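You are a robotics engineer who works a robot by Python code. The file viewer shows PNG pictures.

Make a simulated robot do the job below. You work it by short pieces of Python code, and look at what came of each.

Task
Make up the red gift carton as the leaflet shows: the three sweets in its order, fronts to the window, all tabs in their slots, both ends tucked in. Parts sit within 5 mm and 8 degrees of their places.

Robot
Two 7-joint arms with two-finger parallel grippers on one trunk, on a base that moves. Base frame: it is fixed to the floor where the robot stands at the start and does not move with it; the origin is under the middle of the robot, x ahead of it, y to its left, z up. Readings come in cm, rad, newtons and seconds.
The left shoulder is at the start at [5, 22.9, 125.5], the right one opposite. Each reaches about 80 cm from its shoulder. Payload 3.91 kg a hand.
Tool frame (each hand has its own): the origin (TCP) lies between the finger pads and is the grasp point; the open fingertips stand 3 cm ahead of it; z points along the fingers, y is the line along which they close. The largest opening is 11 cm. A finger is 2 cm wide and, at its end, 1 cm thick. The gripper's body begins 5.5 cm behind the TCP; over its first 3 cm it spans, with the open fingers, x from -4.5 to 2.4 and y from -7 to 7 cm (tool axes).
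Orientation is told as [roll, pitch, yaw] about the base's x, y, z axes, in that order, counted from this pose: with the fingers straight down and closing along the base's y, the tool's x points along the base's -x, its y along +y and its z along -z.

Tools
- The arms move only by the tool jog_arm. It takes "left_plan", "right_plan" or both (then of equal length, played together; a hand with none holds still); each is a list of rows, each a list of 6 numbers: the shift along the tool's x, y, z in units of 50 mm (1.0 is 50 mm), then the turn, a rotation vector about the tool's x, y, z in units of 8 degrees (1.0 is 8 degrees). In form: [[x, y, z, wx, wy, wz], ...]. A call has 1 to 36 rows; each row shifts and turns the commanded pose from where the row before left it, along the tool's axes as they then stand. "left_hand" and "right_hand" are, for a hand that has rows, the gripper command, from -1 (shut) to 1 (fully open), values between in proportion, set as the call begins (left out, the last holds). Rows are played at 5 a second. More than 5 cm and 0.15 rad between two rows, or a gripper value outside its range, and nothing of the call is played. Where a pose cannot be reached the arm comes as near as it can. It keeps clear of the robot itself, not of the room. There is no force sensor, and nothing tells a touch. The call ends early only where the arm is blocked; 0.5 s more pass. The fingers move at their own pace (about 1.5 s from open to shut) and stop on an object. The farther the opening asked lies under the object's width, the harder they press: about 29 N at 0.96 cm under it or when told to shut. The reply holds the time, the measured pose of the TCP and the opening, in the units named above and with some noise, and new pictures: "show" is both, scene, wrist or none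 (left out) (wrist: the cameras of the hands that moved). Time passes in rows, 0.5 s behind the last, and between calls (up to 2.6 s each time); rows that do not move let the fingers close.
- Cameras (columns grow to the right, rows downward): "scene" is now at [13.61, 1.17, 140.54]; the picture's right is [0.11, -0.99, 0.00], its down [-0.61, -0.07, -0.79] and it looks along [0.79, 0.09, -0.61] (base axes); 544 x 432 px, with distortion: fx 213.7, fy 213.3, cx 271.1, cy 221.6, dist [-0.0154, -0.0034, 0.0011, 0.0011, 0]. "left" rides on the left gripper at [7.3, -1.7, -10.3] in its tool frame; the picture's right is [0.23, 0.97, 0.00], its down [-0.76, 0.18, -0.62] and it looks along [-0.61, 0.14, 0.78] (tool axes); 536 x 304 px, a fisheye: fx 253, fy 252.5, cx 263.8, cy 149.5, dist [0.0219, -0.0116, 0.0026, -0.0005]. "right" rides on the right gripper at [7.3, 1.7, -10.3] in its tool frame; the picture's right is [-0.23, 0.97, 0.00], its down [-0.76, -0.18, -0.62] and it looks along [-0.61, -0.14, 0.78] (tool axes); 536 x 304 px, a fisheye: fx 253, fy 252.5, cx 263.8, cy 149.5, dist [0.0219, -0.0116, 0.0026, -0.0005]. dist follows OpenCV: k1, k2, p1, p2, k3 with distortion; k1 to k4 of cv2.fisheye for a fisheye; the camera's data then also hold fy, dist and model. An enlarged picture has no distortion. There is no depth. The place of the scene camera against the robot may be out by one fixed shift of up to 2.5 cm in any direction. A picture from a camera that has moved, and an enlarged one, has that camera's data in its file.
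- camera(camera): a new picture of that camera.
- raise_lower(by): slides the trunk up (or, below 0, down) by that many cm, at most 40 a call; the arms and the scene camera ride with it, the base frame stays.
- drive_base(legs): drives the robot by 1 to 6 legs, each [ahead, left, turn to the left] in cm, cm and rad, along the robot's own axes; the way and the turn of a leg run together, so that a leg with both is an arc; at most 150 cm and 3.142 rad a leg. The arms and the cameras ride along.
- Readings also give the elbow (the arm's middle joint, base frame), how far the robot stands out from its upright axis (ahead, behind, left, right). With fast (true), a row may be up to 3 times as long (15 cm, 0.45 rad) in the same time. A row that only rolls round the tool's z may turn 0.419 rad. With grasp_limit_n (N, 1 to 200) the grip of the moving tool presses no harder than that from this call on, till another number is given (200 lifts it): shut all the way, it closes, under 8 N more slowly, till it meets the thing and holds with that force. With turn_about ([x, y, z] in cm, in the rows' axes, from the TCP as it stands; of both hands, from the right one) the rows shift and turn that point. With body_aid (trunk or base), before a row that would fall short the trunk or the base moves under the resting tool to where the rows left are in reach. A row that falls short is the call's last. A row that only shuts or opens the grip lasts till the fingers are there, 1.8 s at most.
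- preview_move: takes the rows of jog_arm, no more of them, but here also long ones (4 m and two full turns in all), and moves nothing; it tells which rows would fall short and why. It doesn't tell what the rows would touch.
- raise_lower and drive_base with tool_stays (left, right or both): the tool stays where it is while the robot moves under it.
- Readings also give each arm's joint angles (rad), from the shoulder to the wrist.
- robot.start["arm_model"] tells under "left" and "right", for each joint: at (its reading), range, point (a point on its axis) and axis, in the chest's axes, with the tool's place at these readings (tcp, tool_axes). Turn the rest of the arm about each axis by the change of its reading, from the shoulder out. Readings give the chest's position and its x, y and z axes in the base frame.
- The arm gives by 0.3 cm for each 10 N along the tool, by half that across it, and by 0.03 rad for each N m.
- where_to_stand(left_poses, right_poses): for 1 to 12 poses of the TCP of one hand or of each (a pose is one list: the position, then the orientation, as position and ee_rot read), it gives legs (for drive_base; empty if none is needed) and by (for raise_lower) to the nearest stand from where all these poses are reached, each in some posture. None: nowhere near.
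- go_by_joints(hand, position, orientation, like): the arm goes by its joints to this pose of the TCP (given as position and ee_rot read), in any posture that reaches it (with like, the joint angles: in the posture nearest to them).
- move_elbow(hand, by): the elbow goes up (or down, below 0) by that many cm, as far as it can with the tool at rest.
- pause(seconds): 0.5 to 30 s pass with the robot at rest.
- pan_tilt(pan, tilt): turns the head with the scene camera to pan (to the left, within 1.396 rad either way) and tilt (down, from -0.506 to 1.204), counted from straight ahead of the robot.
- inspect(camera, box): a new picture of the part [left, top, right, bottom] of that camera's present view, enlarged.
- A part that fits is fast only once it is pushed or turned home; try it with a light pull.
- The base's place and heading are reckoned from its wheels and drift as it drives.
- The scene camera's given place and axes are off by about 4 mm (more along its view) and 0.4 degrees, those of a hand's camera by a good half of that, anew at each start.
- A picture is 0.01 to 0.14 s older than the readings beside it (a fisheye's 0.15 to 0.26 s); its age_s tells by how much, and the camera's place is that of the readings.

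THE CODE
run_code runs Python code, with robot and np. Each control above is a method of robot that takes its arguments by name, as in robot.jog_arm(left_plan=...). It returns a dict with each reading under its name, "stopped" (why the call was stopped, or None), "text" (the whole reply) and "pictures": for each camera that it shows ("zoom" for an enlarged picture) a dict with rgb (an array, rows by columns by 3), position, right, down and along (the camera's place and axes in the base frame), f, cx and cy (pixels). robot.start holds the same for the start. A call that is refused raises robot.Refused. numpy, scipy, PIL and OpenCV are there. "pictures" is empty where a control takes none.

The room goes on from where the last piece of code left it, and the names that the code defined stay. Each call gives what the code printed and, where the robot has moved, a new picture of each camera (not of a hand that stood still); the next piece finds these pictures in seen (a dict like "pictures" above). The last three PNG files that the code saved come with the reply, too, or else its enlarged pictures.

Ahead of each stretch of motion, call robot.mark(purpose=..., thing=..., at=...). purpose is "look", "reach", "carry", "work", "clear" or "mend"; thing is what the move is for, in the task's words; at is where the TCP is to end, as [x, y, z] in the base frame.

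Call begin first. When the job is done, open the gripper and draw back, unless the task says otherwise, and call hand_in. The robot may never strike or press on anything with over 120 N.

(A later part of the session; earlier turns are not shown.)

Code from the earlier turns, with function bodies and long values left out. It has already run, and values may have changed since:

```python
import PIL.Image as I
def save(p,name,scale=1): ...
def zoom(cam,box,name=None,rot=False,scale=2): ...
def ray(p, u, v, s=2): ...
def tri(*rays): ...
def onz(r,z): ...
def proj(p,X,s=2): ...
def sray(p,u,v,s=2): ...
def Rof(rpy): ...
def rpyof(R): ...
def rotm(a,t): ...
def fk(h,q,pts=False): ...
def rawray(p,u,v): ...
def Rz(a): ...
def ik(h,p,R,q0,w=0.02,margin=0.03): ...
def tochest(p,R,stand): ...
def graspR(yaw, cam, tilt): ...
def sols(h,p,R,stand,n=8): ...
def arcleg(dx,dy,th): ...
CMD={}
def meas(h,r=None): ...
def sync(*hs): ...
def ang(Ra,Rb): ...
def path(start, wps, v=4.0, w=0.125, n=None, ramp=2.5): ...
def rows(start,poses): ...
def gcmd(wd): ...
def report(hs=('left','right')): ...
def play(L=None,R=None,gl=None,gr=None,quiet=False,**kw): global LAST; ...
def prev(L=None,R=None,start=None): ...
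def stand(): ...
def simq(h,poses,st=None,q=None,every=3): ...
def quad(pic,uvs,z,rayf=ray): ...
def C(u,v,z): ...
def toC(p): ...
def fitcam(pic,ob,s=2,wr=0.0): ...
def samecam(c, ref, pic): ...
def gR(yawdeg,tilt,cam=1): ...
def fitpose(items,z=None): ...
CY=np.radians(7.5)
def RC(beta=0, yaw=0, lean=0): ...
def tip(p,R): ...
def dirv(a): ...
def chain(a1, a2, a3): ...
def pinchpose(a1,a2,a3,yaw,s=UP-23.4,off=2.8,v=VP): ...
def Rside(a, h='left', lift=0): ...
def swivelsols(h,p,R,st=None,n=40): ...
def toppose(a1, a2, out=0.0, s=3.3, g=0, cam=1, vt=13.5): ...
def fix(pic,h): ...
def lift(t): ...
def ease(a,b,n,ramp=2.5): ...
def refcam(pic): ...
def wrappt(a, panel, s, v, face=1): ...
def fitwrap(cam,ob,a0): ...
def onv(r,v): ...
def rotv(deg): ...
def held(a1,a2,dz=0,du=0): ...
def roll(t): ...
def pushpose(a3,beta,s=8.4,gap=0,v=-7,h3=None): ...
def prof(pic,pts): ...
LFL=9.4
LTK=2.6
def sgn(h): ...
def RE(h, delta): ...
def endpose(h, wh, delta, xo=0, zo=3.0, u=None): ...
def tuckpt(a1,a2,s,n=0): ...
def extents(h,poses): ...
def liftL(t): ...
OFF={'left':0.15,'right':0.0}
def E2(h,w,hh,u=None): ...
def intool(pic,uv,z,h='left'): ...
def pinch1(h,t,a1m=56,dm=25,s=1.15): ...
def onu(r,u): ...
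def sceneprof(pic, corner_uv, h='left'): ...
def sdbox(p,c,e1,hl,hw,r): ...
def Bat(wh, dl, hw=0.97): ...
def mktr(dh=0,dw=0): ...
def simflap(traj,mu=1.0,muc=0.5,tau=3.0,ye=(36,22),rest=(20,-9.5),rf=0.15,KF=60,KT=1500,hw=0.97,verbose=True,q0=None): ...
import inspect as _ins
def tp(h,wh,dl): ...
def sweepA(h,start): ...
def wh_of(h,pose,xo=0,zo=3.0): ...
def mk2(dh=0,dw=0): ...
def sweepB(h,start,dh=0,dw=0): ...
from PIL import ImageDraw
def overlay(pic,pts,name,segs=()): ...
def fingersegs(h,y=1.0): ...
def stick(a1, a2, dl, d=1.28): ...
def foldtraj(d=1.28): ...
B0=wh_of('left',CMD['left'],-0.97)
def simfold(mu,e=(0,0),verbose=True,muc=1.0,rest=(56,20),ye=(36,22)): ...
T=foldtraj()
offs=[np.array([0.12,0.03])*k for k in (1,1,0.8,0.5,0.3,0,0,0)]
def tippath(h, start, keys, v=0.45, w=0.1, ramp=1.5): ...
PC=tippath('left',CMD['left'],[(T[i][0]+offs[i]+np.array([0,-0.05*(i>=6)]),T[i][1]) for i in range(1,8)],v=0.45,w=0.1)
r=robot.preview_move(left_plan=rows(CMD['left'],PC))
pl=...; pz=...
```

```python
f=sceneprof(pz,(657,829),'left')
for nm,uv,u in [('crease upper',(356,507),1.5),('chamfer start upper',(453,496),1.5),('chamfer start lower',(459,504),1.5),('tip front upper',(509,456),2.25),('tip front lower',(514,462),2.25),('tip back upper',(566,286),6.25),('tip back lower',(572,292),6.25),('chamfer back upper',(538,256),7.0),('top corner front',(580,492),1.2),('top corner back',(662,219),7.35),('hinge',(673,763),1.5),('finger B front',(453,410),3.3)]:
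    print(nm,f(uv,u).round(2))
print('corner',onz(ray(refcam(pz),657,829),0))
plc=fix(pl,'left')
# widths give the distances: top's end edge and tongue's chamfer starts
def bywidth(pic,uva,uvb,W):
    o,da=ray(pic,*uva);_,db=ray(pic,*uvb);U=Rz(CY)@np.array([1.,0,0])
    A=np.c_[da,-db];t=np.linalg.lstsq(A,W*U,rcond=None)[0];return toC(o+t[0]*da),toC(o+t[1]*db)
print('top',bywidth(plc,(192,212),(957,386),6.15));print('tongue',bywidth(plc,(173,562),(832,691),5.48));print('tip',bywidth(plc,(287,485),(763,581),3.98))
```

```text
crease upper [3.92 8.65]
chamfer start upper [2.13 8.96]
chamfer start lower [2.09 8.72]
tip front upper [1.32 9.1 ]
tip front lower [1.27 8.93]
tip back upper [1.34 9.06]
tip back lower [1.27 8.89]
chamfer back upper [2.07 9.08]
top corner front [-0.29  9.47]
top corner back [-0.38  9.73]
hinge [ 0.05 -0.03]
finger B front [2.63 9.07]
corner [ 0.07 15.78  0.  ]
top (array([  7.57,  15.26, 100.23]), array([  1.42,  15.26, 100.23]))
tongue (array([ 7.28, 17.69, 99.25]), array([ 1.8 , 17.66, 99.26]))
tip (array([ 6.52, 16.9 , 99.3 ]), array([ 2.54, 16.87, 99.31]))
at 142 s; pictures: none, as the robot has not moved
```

```python
Bn=wh_of('left',CMD['left'],-0.97);off=Bn-tuckpt(65.6,170.7,1.4,0.13);print(off)
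K=[(69,174,-50),(73,178,-54),(77,180,-58),(81,180,-62)]
keys=[(*Bat(tuckpt(a1,a2,1.4,0.13)+off,dl),0.45) for a1,a2,dl in K]
Bin=tuckpt(81,180,1.4,0.13)+off;print('B in',Bin)
PD=tippath('left',CMD['left'],keys,v=0.45,w=0.1)
keys2=[(*Bat(Bin+[0.05,0.65],-64),0.45),(*Bat(Bin+[1.5,0.8],-72),0.9),(*Bat(Bin+[2.3,0.1],-77),0.9)]
PE=tippath('left',PD[-1],keys2,v=0.9,w=0.1)
print([tuple(float(x) for x in wh_of('left',P,-0.97).round(2)) for P in PD+PE])
r=robot.preview_move(left_plan=rows(CMD['left'],PD+PE));print(r['text'])
if 'every row is in reach' in r['text']:
    robot.mark(purpose='work',thing='tongue of the left end flap',at=list(PE[-1][0]))
    play(L=PD+[PD[-1]]+PE)
    pz=zoom('scene',[150,225,240,305],'a.png')
    pl=zoom('left',[200,50,330,160],'b.png')
```

```text
[-0.28  0.11]
B in [-0.21  9.52]
[(2.1, 9.06), (1.68, 9.17), (1.24, 9.25), (0.81, 9.33), (0.37, 9.41), (-0.06, 9.49), (-0.21, 9.52), (-0.21, 9.71), (-0.17, 10.13), (0.29, 10.27), (1.26, 10.32), (1.9, 9.88), (2.09, 9.62)]
every row is in reach
rows 14 t 145.3 chest [22.58, 2.29, 118.62]
left p [ 60.07  28.09 101.4 ] err [ 0.11 -0.04  0.03] rot err deg [-0.07  0.07 -0.03] grip 0.0 q [ 0.97  1.29 -1.27  1.8  -0.35  1.02 -1.71] elbow [30.24, 55.76, 112.99]
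5.39 times; it has an f, cx and cy of its own
3.83 times; it has an f, cx and cy of its own
at 145 s; pictures: scene, left, a.png, b.png
```

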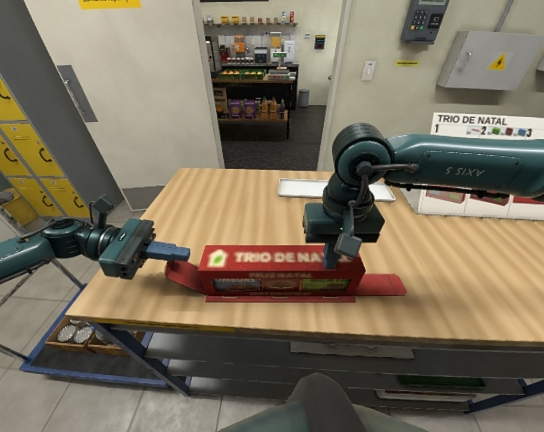

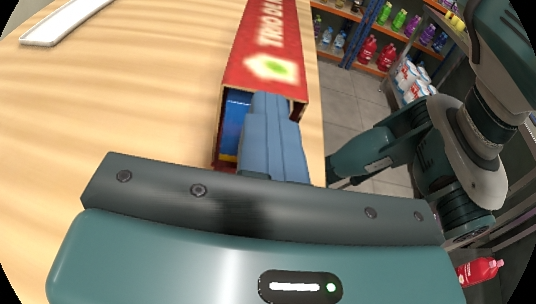

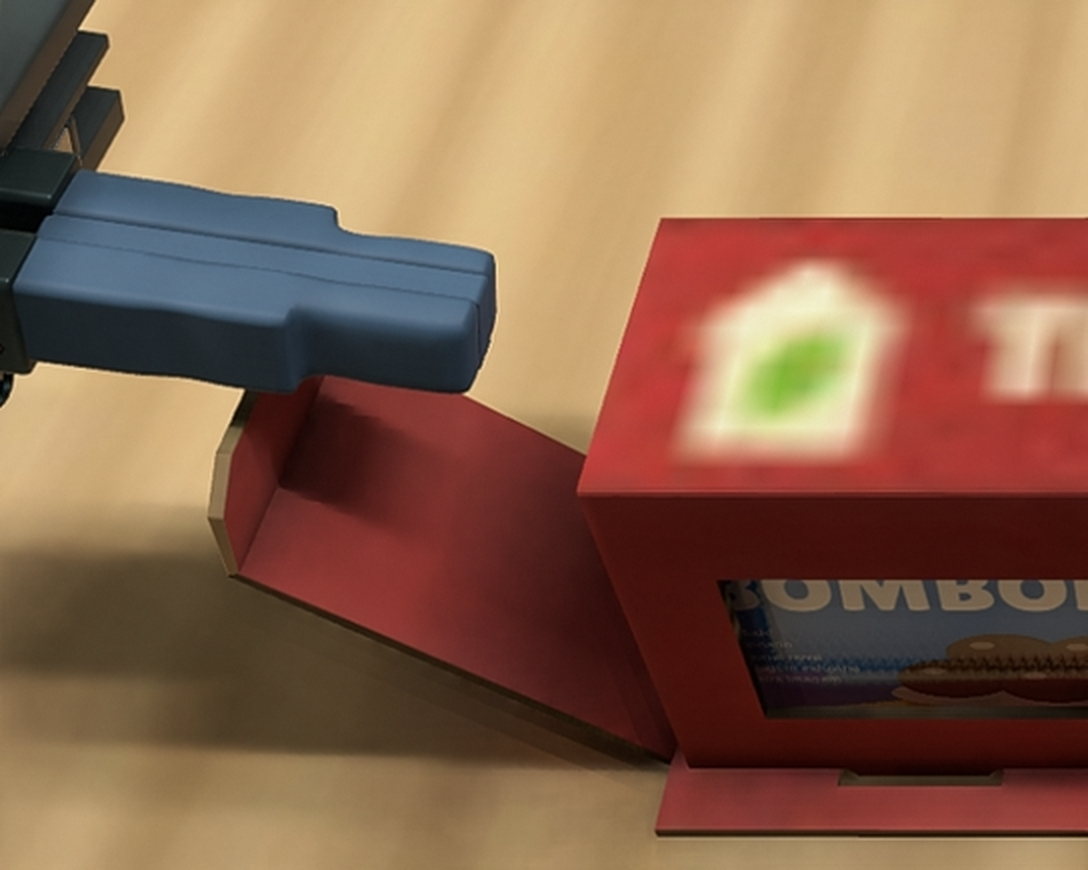

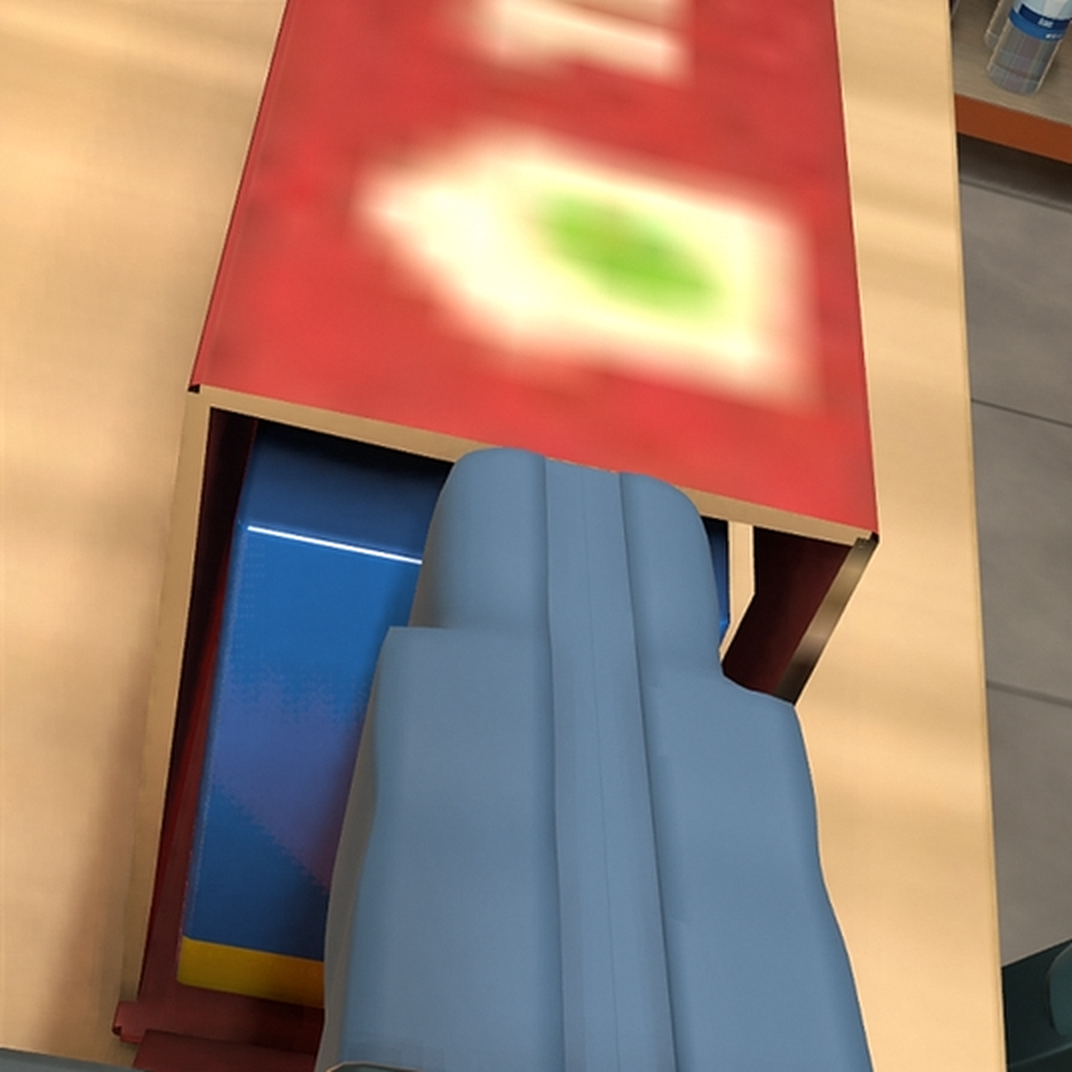

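```python
f=sceneprof(pz,(657,829),'left')
for nm,uv,u in [('crease outer',(229,575),1.5),('crease inner',(241,571),1.5),('chamfer start outer',(208,518),1.5),('chamfer start inner',(222,518),1.5),('tip front outer',(218,453),2.25),('tip front inner',(231,454),2.25),('hinge',(673,763),1.5),('finger B front',(468,392),3.3)]:
    print(nm,f(uv,u).round(2))
robot.pause(seconds=0.5) if False else None
pz2=zoom('scene',[150,225,240,305],'a.png')
```

```text
crease outer [6.83 6.59]
crease inner [6.57 6.72]
chamfer start outer [6.63 8.35]
chamfer start inner [6.39 8.34]
tip front outer [6.45 9.23]
tip front inner [6.23 9.2 ]
hinge [ 0.05 -0.03]
finger B front [2.23 9.58]
5.39 times; it has an f, cx and cy of its own
at 145 s; pictures: a.png
```

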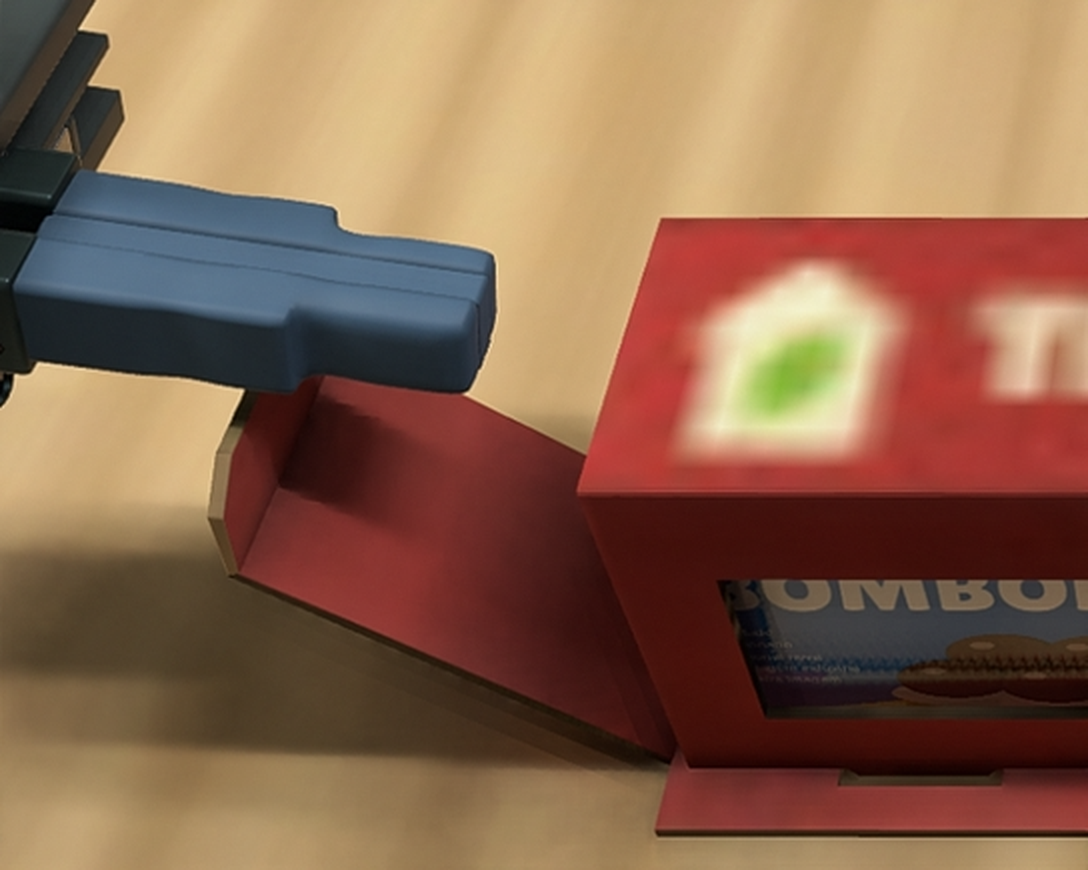

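```python
src=_ins.getsource(simflap).replace('def simflap(','def simflap2(').replace('r0=np.clip(r0,ang_-ye,ang_+ye)','r0=np.maximum(r0,0.5*ang_)').replace('TOPc=np.array([-5.47,9.79])','TOPc=np.array([-5.38,9.79])').replace('np.array([-0.47,9.92])','np.array([-0.38,9.92])').replace('np.array([-0.47,9.66])','np.array([-0.38,9.66])')
exec(src)
def Aat(wh,dl,hw=0.97):
    d=np.radians(dl);return np.array(wh)-hw*np.array([-np.cos(d),-np.sin(d)]),dl
def onA(a1,a2,dl,pre=0,s=1.0,rf=0.2):
    # rounded corner A bears on the tongue's outer face, s from the crease (s counted to the sharp corner)
    d=np.radians(dl);x=np.array([-np.cos(d),-np.sin(d)]);z=np.array([np.sin(d),-np.cos(d)])
    cc=tuckpt(a1,a2,s-rf,0.13+rf)-pre*dirv(a1)
    return cc+rf*z-(0.97-rf)*x,dl
def onCrease(a1,dl,pre=0,s=1.0):
    d=np.radians(dl);x=np.array([-np.cos(d),-np.sin(d)]);z=np.array([np.sin(d),-np.cos(d)])
    P=LFL*dirv(a1)-0.13*z-pre*dirv(a1);return P-(0.97-s+0.13*d)*x,dl
def tucktraj(s=1.0):
    ap=[Bat((6.3,10.2),-62),Bat((8.5,8.6),-48),Aat((7.3,7.6),-45)]
    K=[(45,98,-45,0),(57,112,-42,0),(68,125,-36,0),(70,140,-26,0.03),(70,160,-10,0.1),(71,178,1,0.2),(75,183,3,0.25),(80,182,2,0.25),(84,181,1,0.25)]
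    ins=[onA(*k,s=s) for k in K]
    ro=[onCrease(*k,s=s) for k in [(84,-12,0.25),(84.3,-28,0.2),(87,-48,0.08),(90,-63,0),(91.5,-68,0)]]
    return ap,ins,ro
ap,ins,ro=tucktraj()
def simtuck(mu,muc,e=(0,0),verbose=True,KF=40):
    tr=[(c+np.array(e),dl) for c,dl in [Bat((2.09,9.62),-77)]+ap+ins+ro+[(ro[-1][0]+[1.5,0.6],-68)]]
    return simflap2(tr,mu=mu,muc=muc,tau=3.0,ye=(40,40),rest=(45,53),rf=0.2,KF=KF,verbose=verbose)
o=simtuck(0.8,0.05)
```

```text
1 a [45. 98.] tip [6.28 9.22] rest [45. 53.] F 0 []
2 a [45. 98.] tip [6.28 9.22] rest [45. 53.] F 0 []
3 a [45. 98.] tip [6.28 9.22] rest [45. 53.] F 0 []
4 a [45. 98.] tip [6.28 9.22] rest [45. 53.] F 0 []
5 a [ 57. 112.] tip [ 4.15 10.28] rest [45. 53.] F 1.3 ['A2']
6 a [ 68. 124.] tip [ 2.06 10.88] rest [45. 53.] F 0.9 ['A2']
7 a [ 70. 138.] tip [ 1.25 10.59] rest [45. 53.] F 1.9 ['A2']
8 a [ 70. 160.] tip [0.73 9.74] rest [45. 53.] F 4.5 ['A2']
9 a [ 71. 183.] tip [0.4  8.75] rest [45. 56.] F 6.8 ['c2F', 'A2']
10 a [ 75. 192.] tip [-0.16  8.53] rest [45. 59.] F 10.1 ['c2F', 'c1F', 'A2']
11 a [ 80. 192.] tip [-0.95  8.71] rest [45. 59.] F 10.4 ['c2F', 'c1F', 'A2']
12 a [ 84. 192.] tip [-1.6   8.82] rest [45. 59.] F 10.3 ['c2F', 'c1F', 'A2']
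13 a [ 84. 181.] tip [-1.66  9.31] rest [45. 59.] F 10.0 ['c2F', 'c1F', 'A2']
14 a [ 85. 176.] tip [-1.7   9.53] rest [45. 59.] F 9.5 ['t2T', 'c2F', 'c1F']
15 a [ 87. 177.] tip [-2.13  9.53] rest [45. 59.] F 6.3 ['t2T', 'c2F', 'c1F']
16 a [ 90. 177.] tip [-2.58  9.53] rest [45. 59.] F 0.5 ['t2T', 'c1F']
17 a [ 91. 177.] tip [-2.83  9.53] rest [46. 59.] F 0.7 ['t2T', 'c1F']
18 a [ 86. 176.] tip [-1.87  9.53] rest [46. 59.] F 0.0 ['t2T']
at 145 s; pictures: none, as the robot has not moved
```

```python
ap,ins,ro=tucktraj()
def tuckpath(h,start,ap,ins):
    keys=[(*ap[0],2.5),(*ap[1],2.0),(*ap[2],1.5),(*ins[0],0.9),(*ins[1],1.2),(*ins[2],1.0)]+[(*k,0.45) for k in ins[3:]]
    return tippath(h,start,keys,v=1.0,w=0.11)
PF=tuckpath('left',CMD['left'],ap,ins);print(len(PF))
print([tuple(float(x) for x in wh_of('left',P,0.97).round(2)) for P in PF])
print([tuple(float(x) for x in wh_of('left',P,-0.97).round(2)) for P in PF[:10]])
q=simq('left',PF,every=2)
print(robot.preview_move(left_plan=rows(CMD['left'],PF))['text'])
extents('left',PF[::4])
report()
```

```text
23
[(2.28, 11.68), (3.97, 11.92), (5.29, 11.92), (6.36, 11.48), (7.11, 10.45), (7.27, 9.01), (7.3, 7.6), (6.42, 7.51), (5.45, 8.23), (4.48, 8.92), (3.46, 9.38), (2.88, 9.52), (2.58, 9.5), (2.45, 9.4), (2.38, 9.27), (2.29, 9.13), (2.14, 8.94), (1.88, 8.86), (1.4, 8.91), (0.97, 9.01), (0.54, 9.12), (0.1, 9.19), (-0.05, 9.21)]
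[(2.79, 9.81), (4.67, 10.11), (6.18, 10.2), (7.43, 9.86), (8.35, 8.95), (8.59, 7.59), (8.67, 6.23), (7.8, 6.14), (6.87, 6.91), (5.95, 7.65)]
0 [ 59.88  28.76 101.65] [ 0.99  1.3  -1.28  1.81 -0.38  1.03 -1.68] 0.0 [ 29.65  55.89 113.63]
2 [ 59.49  31.7  102.57] [ 1.11  1.36 -1.27  1.83 -0.6   1.1  -1.47] 0.0 [ 28.56  56.29 115.44]
4 [ 59.28  33.33 101.75] [ 1.18  1.37 -1.28  1.86 -0.83  1.16 -1.3 ] 0.0 [ 28.62  56.35 116.1 ]
6 [59.27 33.4  99.17] [ 1.18  1.35 -1.31  1.87 -0.95  1.14 -1.26] 0.0 [ 29.16  56.24 115.75]
8 [59.52 31.52 99.89] [ 1.21  1.32 -1.31  1.92 -1.01  1.13 -1.15] 0.0 [ 30.18  56.07 115.7 ]
10 [ 59.8   29.4  101.29] [ 1.28  1.26 -1.31  1.97 -1.13  1.18 -0.97] 0.0 [ 32.06  55.69 115.91]
12 [ 59.96  28.15 101.85] [ 1.38  1.17 -1.34  2.02 -1.29  1.29 -0.76] 0.0 [ 34.88  54.9  116.42]
14 [ 60.05  27.44 102.05] [ 1.47  1.05 -1.39  2.04 -1.43  1.46 -0.59] 0.0 [ 38.3   53.52 117.23]
16 [ 60.16  26.6  102.02] [ 1.54  0.92 -1.45  2.03 -1.53  1.62 -0.45] 0.0 [ 42.03  51.41 118.21]
18 [ 60.3   25.58 102.09] [ 1.57  0.83 -1.48  2.02 -1.56  1.69 -0.38] 0.0 [ 44.17  49.83 118.72]
20 [ 60.41  24.77 102.28] [ 1.57  0.82 -1.48  2.02 -1.55  1.68 -0.36] 0.0 [ 44.55  49.52 118.72]
22 [ 60.47  24.24 102.36] [ 1.56  0.81 -1.47  2.02 -1.54  1.67 -0.36] 0.0 [ 44.73  49.38 118.68]
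every row is in reach
[  4.2  21.5 101.7] min z 98.7 min|v| below 101 18.6
[  4.2  26.1 101.7] min z 99.8 min|v| below 101 23.8
[ 4.3 24.3 99.9] min z 97.7 min|v| below 101 22.2
[  4.2  20.9 101.8] min z 99.2 min|v| below 101 19.5
[  4.3  19.3 102. ] min z 99.0 min|v| below 101 19.2
[  4.3  17.5 102.3] min z 99.3 min|v| below 101 17.6
left p [ 60.07  28.09 101.4 ] err [ 0.11 -0.04  0.03] rot err deg [-0.07  0.07 -0.03] grip 0.0 q [ 0.97  1.29 -1.27  1.8  -0.35  1.02 -1.71] elbow [30.24, 55.76, 112.99]
right p [ 61.95  -1.92 103.05] err [ 0.12 -0.19  0.4 ] rot err deg [-0.26 -0.21 -0.05] grip 0.0 q [ 1.68  0.58 -1.58  2.   -1.47  1.58 -1.73] elbow [59.39, -31.47, 121.64]
at 145 s; pictures: scene
```

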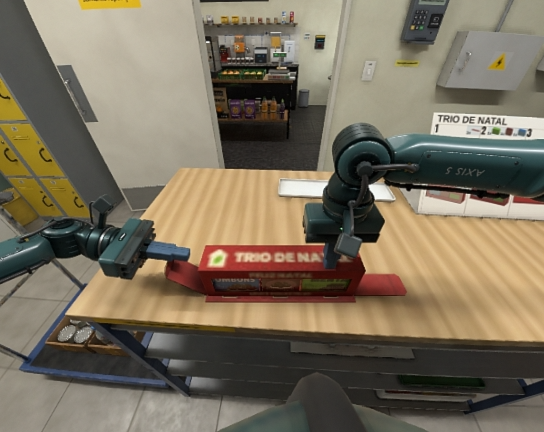

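```python
PF=tuckpath('left',CMD['left'],ap,ins[:5]+[onA(71.5,180,2,0.22)]);print(len(PF))
pr=CMD['right'];tg=np.array([61.96,-1.95,102.72]);RR=[(pr[0]+(tg-pr[0])*t,pr[1]) for t in ease(0,1,6)]
robot.mark(purpose='mend',thing='tongue of the left end flap',at=list(PF[-1][0]))
play(L=PF,R=RR)
pz=zoom('scene',[150,225,240,305],'a.png')
pl=zoom('left',[200,50,330,160],'b.png')
```

```text
18
rows 18 t 149.2 chest [22.81, 2.23, 118.26]
left p [ 60.26  26.22 102.23] err [0.03 0.08 0.24] rot err deg [ 0.38 -0.24  0.12] grip 0.0 q [ 1.61  0.86 -1.52  2.03 -1.53  1.67 -0.39] elbow [43.6, 50.48, 119.33]
right p [ 61.98  -1.94 103.05] err [0.02 0.01 0.33] rot err deg [0.11 0.02 0.06] grip 0.0 q [ 1.69  0.59 -1.58  2.   -1.46  1.58 -1.74] elbow [58.78, -31.49, 121.34]
5.39 times; it has an f, cx and cy of its own
3.83 times; it has an f, cx and cy of its own
at 149 s; pictures: scene, left, a.png, b.png
```

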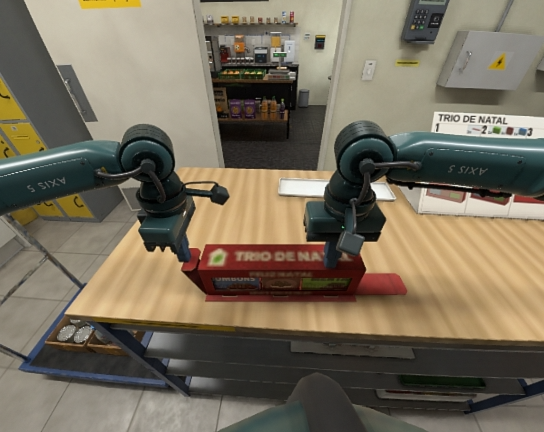

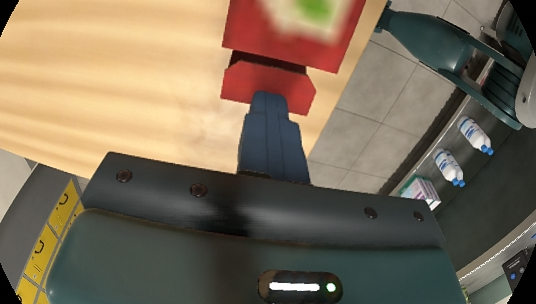

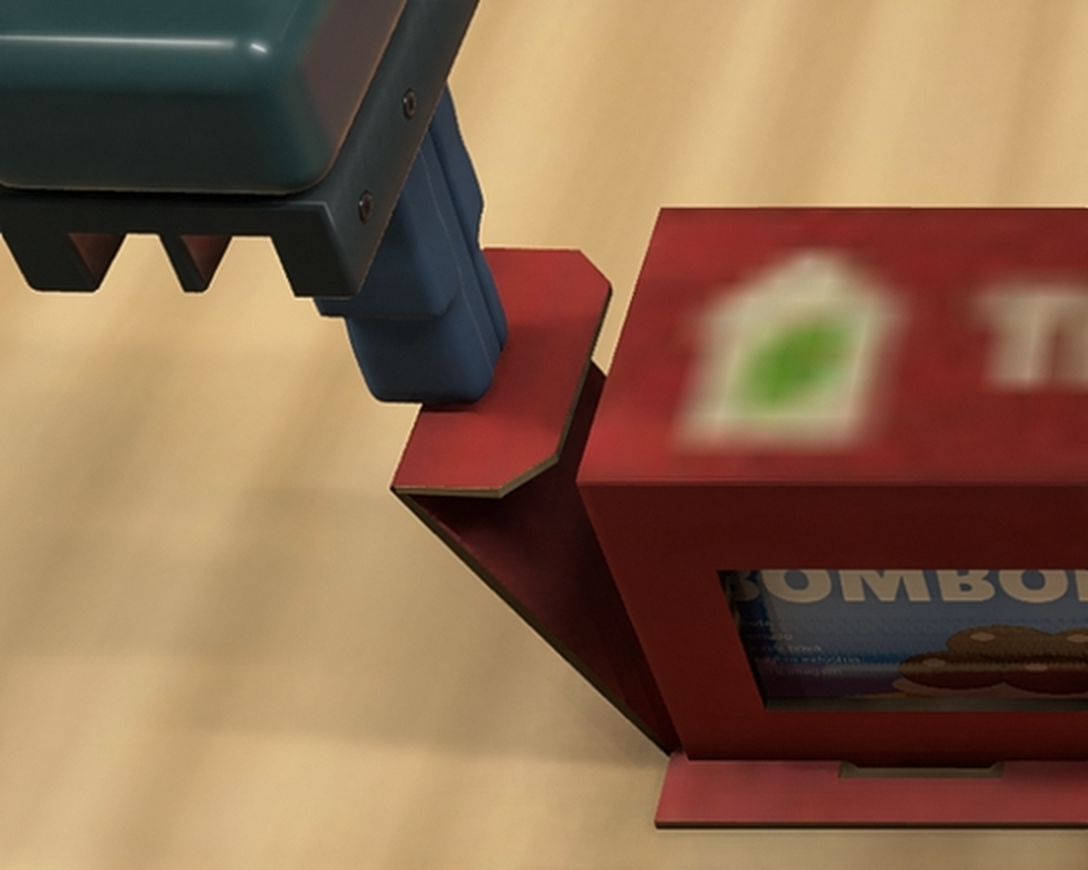

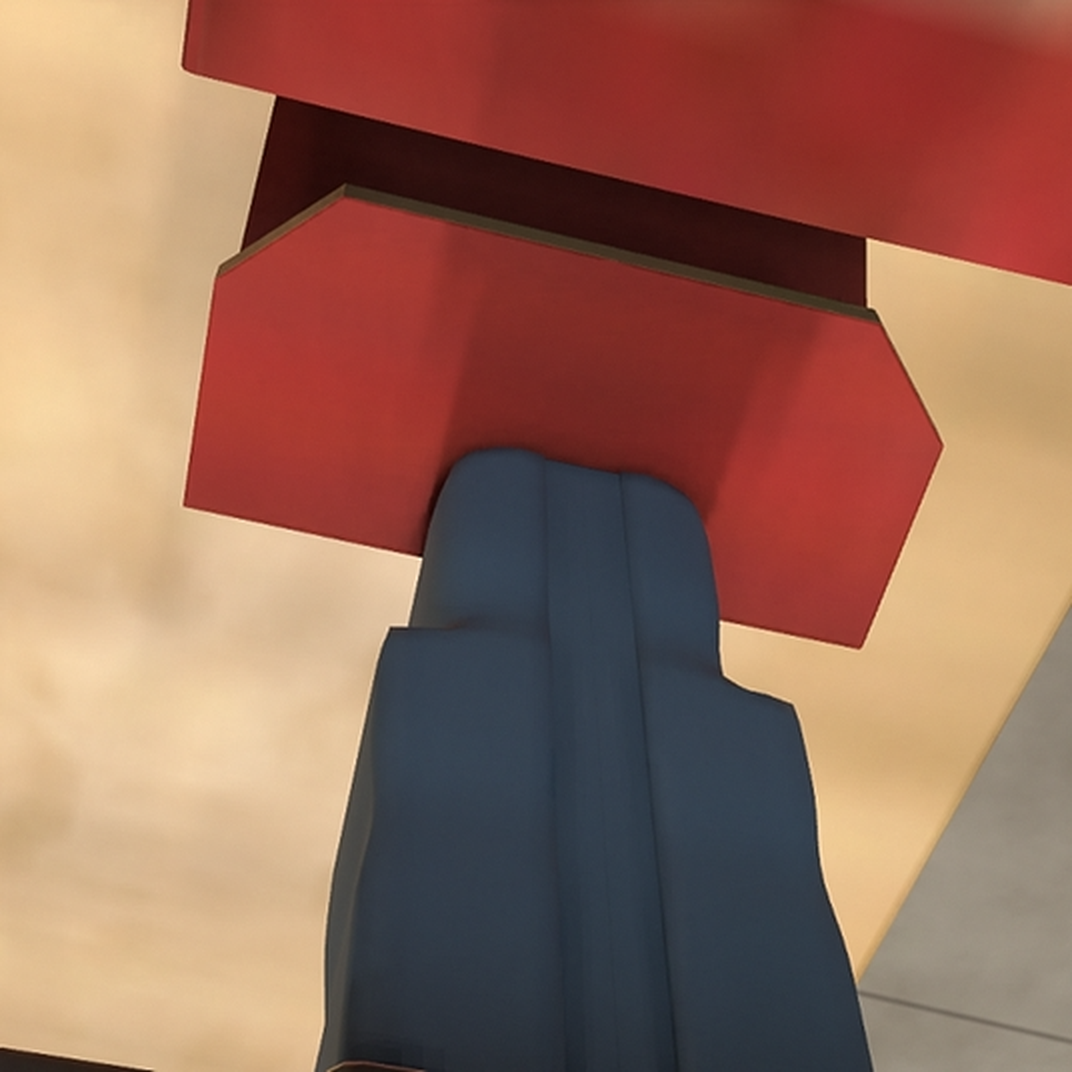

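```python
f=sceneprof(pz,(656,821),'left')
for nm,uv,u in [('crease upper',(392,487),1.5),('chamfer start upper',(499,489),1.5),('tip front upper',(555,457),2.25),('tip back upper',(610,285),6.25),('chamfer back upper',(581,250),7.0),('top corner front',(578,483),1.3),('top corner back',(661,208),7.25),('hinge',(672,755),1.5),('finger B front',(366,400),3.3),('finger A front',(487,402),3.3)]:
    print(nm,f(uv,u).round(2))
print('corner',onz(ray(refcam(pz),656,821),0))
plc=fix(pl,'left')
print('tongue',bywidth(plc,(217,275),(942,447),5.48));print('crease',bywidth(plc,(184,506),(861,648),5.48))
print('top edge',toC(onz(ray(plc,186,68),100.05)),toC(onz(ray(plc,1070,284),100.05)),'tip',toC(onz(ray(plc,345,195),99.2)))
print('A',wh_of('left',meas('left'),0.97),'B',wh_of('left',meas('left'),-0.97))
```

```text
crease upper [3.18 8.93]
chamfer start upper [1.32 8.86]
tip front upper [0.56 8.76]
tip back upper [0.54 8.79]
chamfer back upper [1.25 8.95]
top corner front [-0.21  9.29]
top corner back [-0.42  9.86]
hinge [ 0.05 -0.03]
finger B front [4.17 9.07]
finger A front [2.01 9.  ]
corner [ 0.09 15.79  0.  ]
tongue (array([ 7.26, 17.23, 98.85]), array([ 1.78, 17.26, 98.87]))
crease (array([ 7.26, 19.07, 98.95]), array([ 1.78, 19.06, 98.94]))
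top edge [  7.51  15.44 100.05] [  1.8   15.44 100.05] tip [ 6.46 16.31 99.2 ]
A [2.01 9.06] B [3.95 9.14]
at 149 s; pictures: none, as the robot has not moved
```

```python
cn=wh_of('left',CMD['left'],0);off=cn-onA(70.4,182,2,0.22,s=1.15)[0];print(off)
keys=[(onA(a1,182,2,0.22,s=1.15)[0]+off,2,0.45) for a1 in (75,80,83.5)]
PG=tippath('left',CMD['left'],keys);print([tuple(float(x) for x in wh_of('left',P,0.97).round(2)) for P in PG])
robot.mark(purpose='work',thing='tongue of the left end flap',at=list(PG[-1][0]))
play(L=PG)
pz=zoom('scene',[160,230,240,305],'a.png')
pl=zoom('left',[200,50,330,160],'b.png')
```

```text
[-0.01  0.09]
[(1.78, 8.88), (1.35, 9.01), (0.91, 9.12), (0.47, 9.21), (0.03, 9.28), (-0.12, 9.3)]
rows 6 t 150.8 chest [22.8, 2.23, 118.25]
left p [ 60.52  24.11 102.63] err [ 0.03 -0.01  0.17] rot err deg [ 0.37 -0.12  0.24] grip 0.0 q [ 1.61  0.79 -1.51  2.01 -1.52  1.68 -0.34] elbow [45.23, 49.17, 119.43]
5.75 times; it has an f, cx and cy of its own
3.83 times; it has an f, cx and cy of its own
at 151 s; pictures: scene, left, a.png, b.png
```

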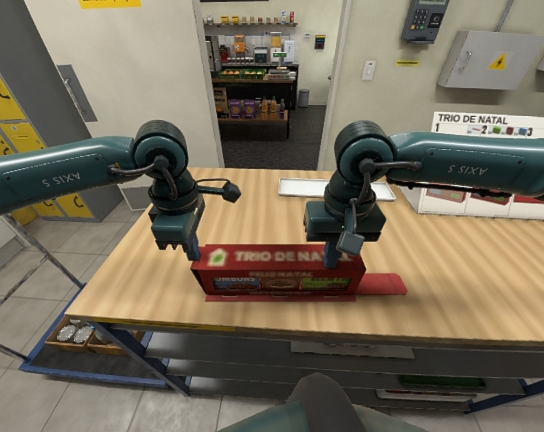

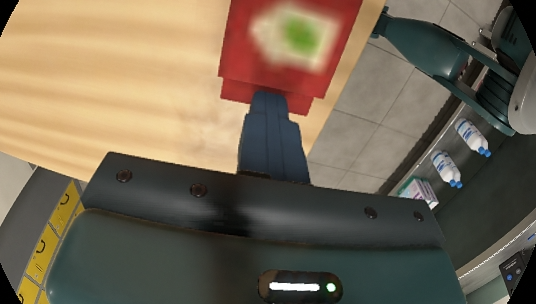

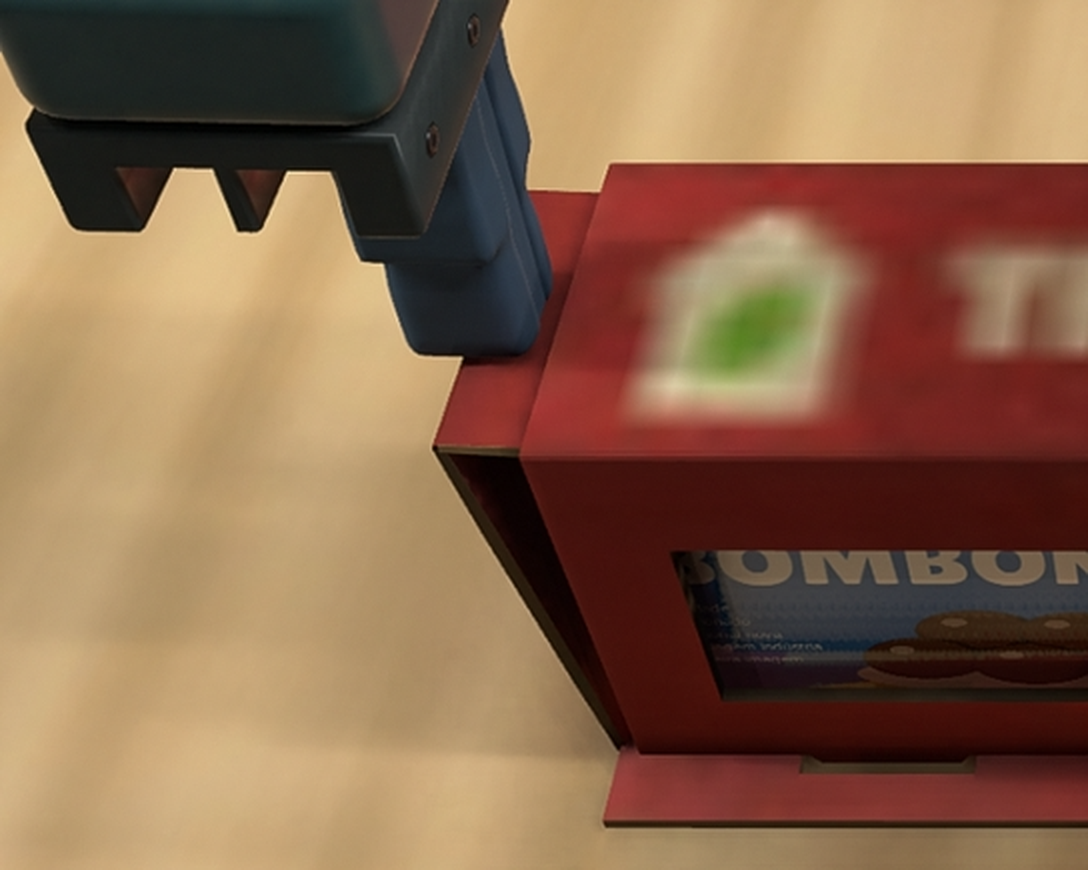

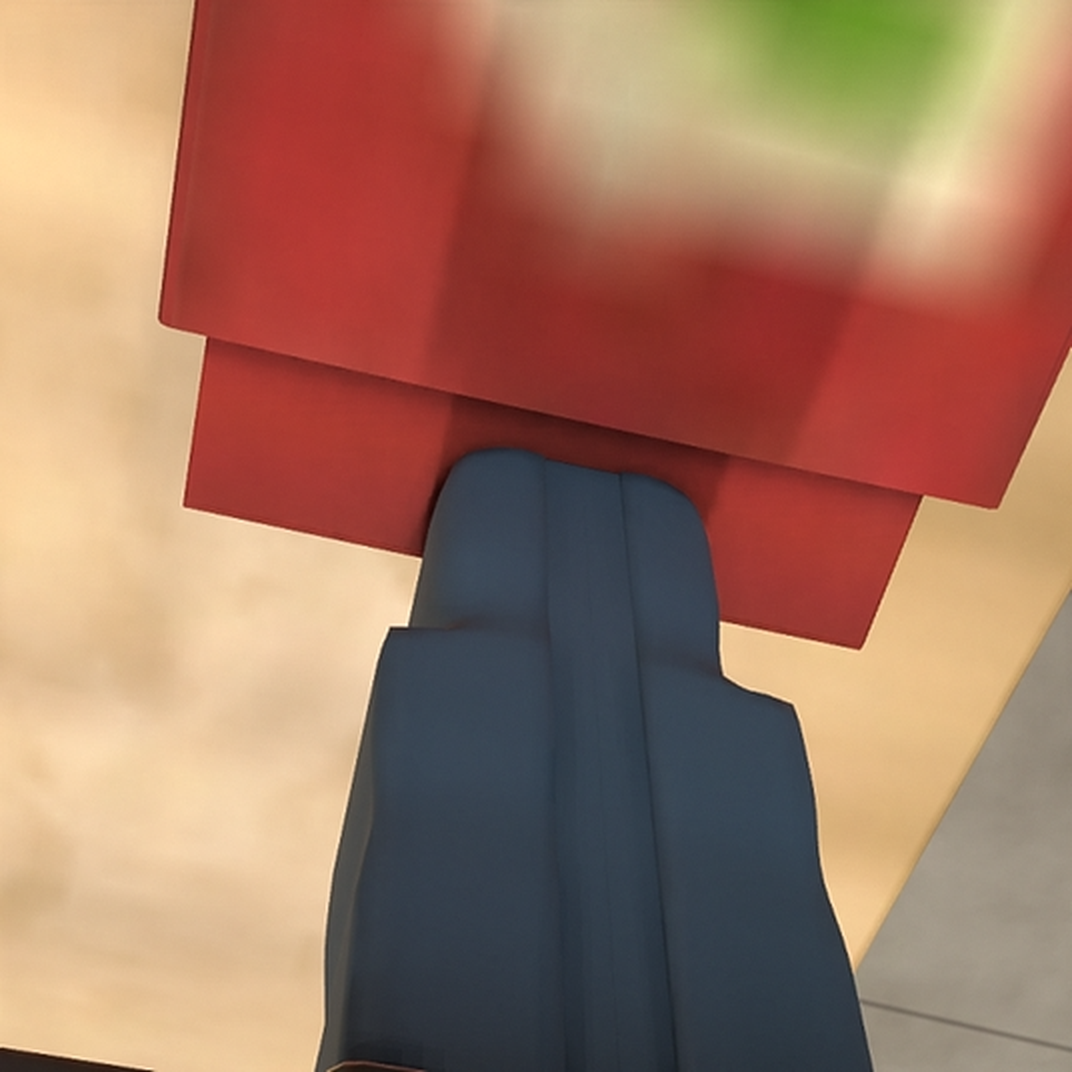

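```python
off2=np.array([-0.01,0.06])
KR=[(83.5,-12,0.24),(83.8,-28,0.2),(86.5,-48,0.08),(89.5,-63,0),(91.3,-72,0)]
keys=[(onCrease(*k,s=1.15)[0]+off2,k[1],0.3) for k in KR]
PH=tippath('left',CMD['left'],keys,w=0.1);print([tuple(float(x) for x in wh_of('left',P,0.97).round(2)) for P in PH]);print([tuple(float(x) for x in wh_of('left',P,-0.97).round(2)) for P in PH])
r=robot.preview_move(left_plan=rows(CMD['left'],PH));print(r['text'])
if 'every row is in reach' in r['text']:
    robot.mark(purpose='work',thing='left end flap',at=list(PH[-1][0]))
    play(L=PH);report(('right',))
    pz=zoom('scene',[160,230,240,305],'a.png')
    pl=zoom('left',[200,50,330,160],'b.png')
```

```text
[(-0.12, 9.33), (-0.11, 9.42), (-0.1, 9.51), (-0.08, 9.61), (-0.06, 9.73), (-0.03, 9.86), (-0.02, 9.99), (-0.07, 10.13), (-0.13, 10.27), (-0.19, 10.4), (-0.26, 10.52), (-0.35, 10.62), (-0.42, 10.69), (-0.49, 10.74), (-0.51, 10.75)]
[(1.82, 9.34), (1.82, 9.24), (1.8, 9.15), (1.78, 9.07), (1.75, 9.02), (1.7, 8.99), (1.62, 8.96), (1.47, 8.95), (1.29, 8.95), (1.09, 8.94), (0.88, 8.95), (0.64, 8.95), (0.41, 8.93), (0.17, 8.91), (0.09, 8.9)]
every row is in reach
rows 15 t 154.1 chest [22.82, 2.26, 118.29]
left p [ 60.4   26.02 100.87] err [ 0.16  0.02 -0.01] rot err deg [ 0.2   0.04 -0.15] grip 0.0 q [ 0.97  1.26 -1.24  1.86 -0.5   0.95 -1.56] elbow [30.95, 55.58, 112.6]
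right p [ 61.93  -1.85 103.  ] err [-0.03  0.1   0.28] rot err deg [0.11 0.02 0.06] grip 0.0 q [ 1.69  0.59 -1.58  2.   -1.46  1.58 -1.74] elbow [58.78, -31.49, 121.34]
5.75 times; it has an f, cx and cy of its own
3.83 times; it has an f, cx and cy of its own
at 154 s; pictures: scene, left, a.png, b.png
```

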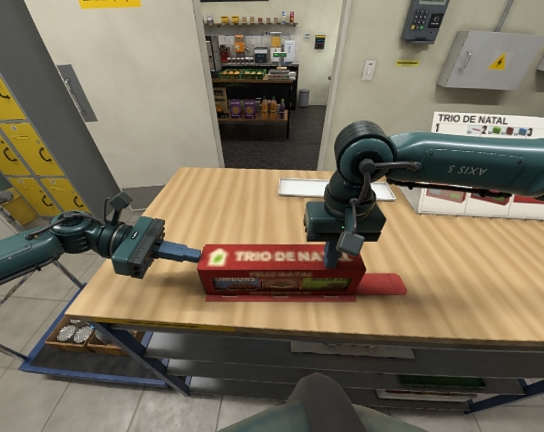

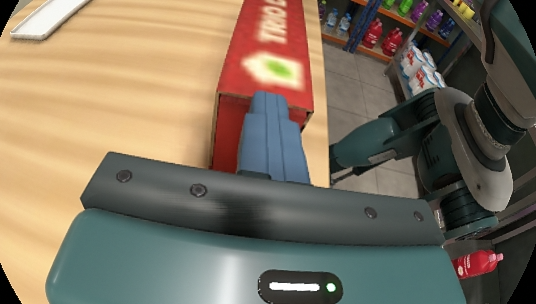

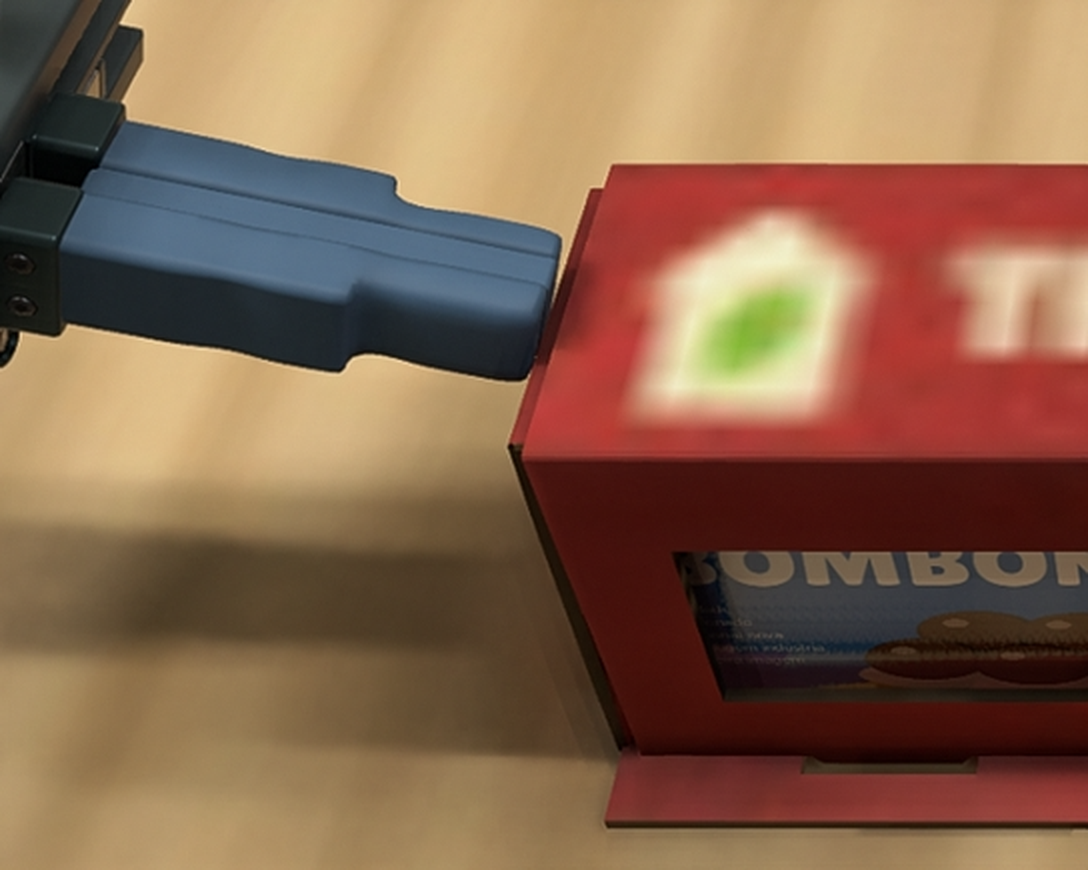

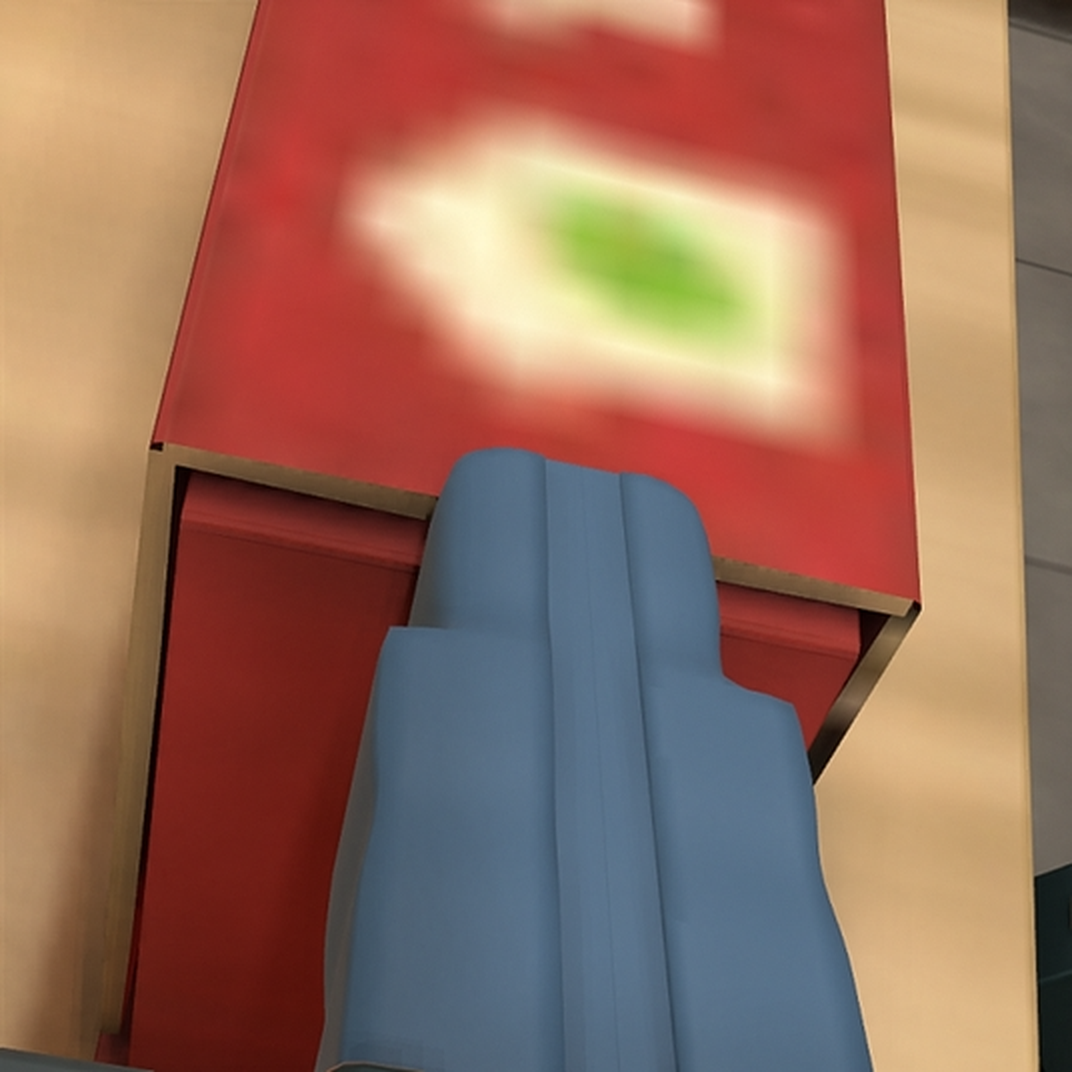

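```python
pz=zoom('scene',[188,255,228,305],'a.png')
```

```text
8.63 times; it has an f, cx and cy of its own
at 154 s; pictures: a.png
```

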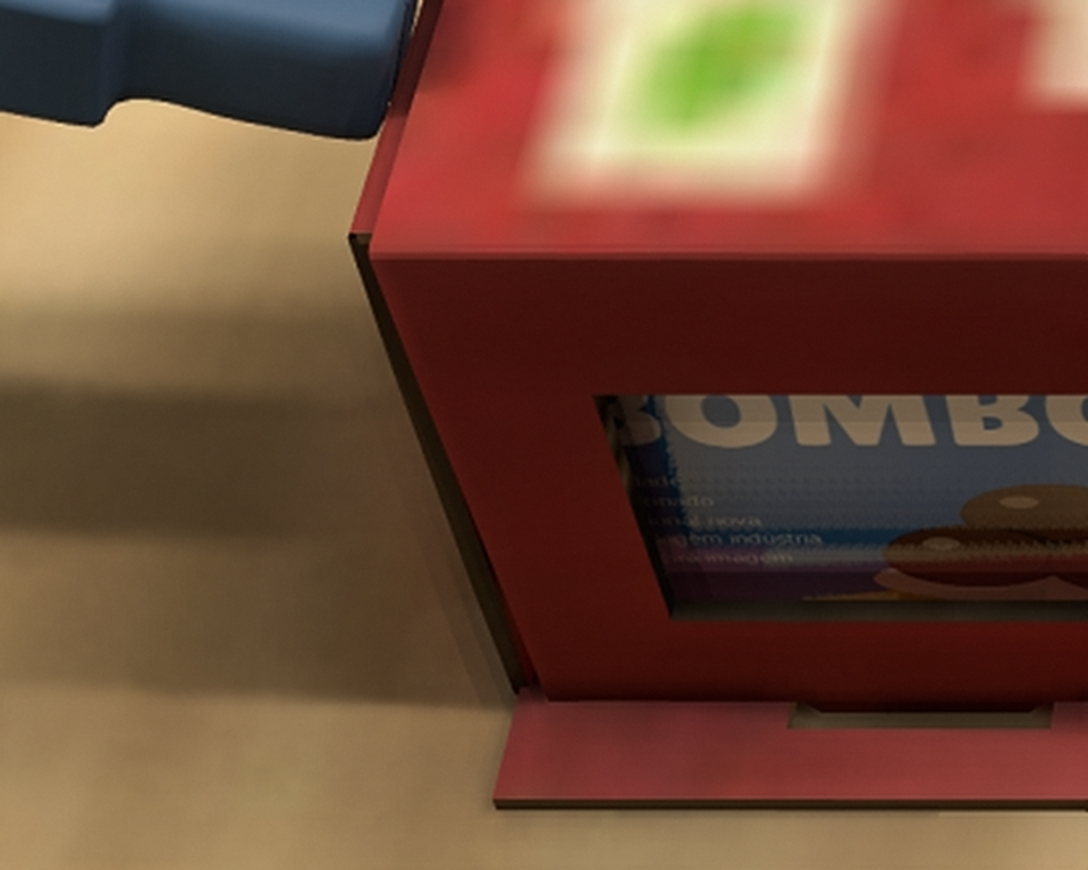

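```python
f=sceneprof(pz,(495,799),'left')
for nm,uv,u in [('flap outer top',(349,238),1.5),('flap outer bottom',(514,691),1.5),('panel top',(371,260),1.2),('panel bottom',(551,699),1.2),('panel top',(371,260),1.0)]:
    print(nm,f(uv,u).round(2))
print(wh_of('left',meas('left'),0.97),wh_of('left',meas('left'),-0.97))
```

```text
flap outer top [0.05 9.38]
flap outer bottom [0.12 0.02]
panel top [-0.26  9.39]
panel bottom [-0.47  0.35]
panel top [-0.38  9.67]
[-0.51 10.72] [0.1  8.88]
at 154 s; pictures: none, as the robot has not moved
```

```python
cn=wh_of('left',CMD['left'],0)
PI=tippath('left',CMD['left'],[(cn+[1.3,0.1],-72,0.4)])
robot.mark(purpose='clear',thing='left end flap',at=list(PI[-1][0]))
play(L=PI+[PI[-1]]*2)
pz=zoom('scene',[188,255,228,305],'a.png')
pl=zoom('left',[200,50,330,160],'b.png')
```

```text
rows 7 t 155.6 chest [22.84, 2.24, 118.28]
left p [ 60.07  27.33 100.94] err [-0.    0.04 -0.04] rot err deg [ 0.43  0.06 -0.27] grip 0.0 q [ 0.97  1.28 -1.23  1.85 -0.49  0.99 -1.58] elbow [30.11, 55.72, 112.77]
8.63 times; it has an f, cx and cy of its own
3.83 times; it has an f, cx and cy of its own
at 156 s; pictures: scene, left, a.png, b.png
```

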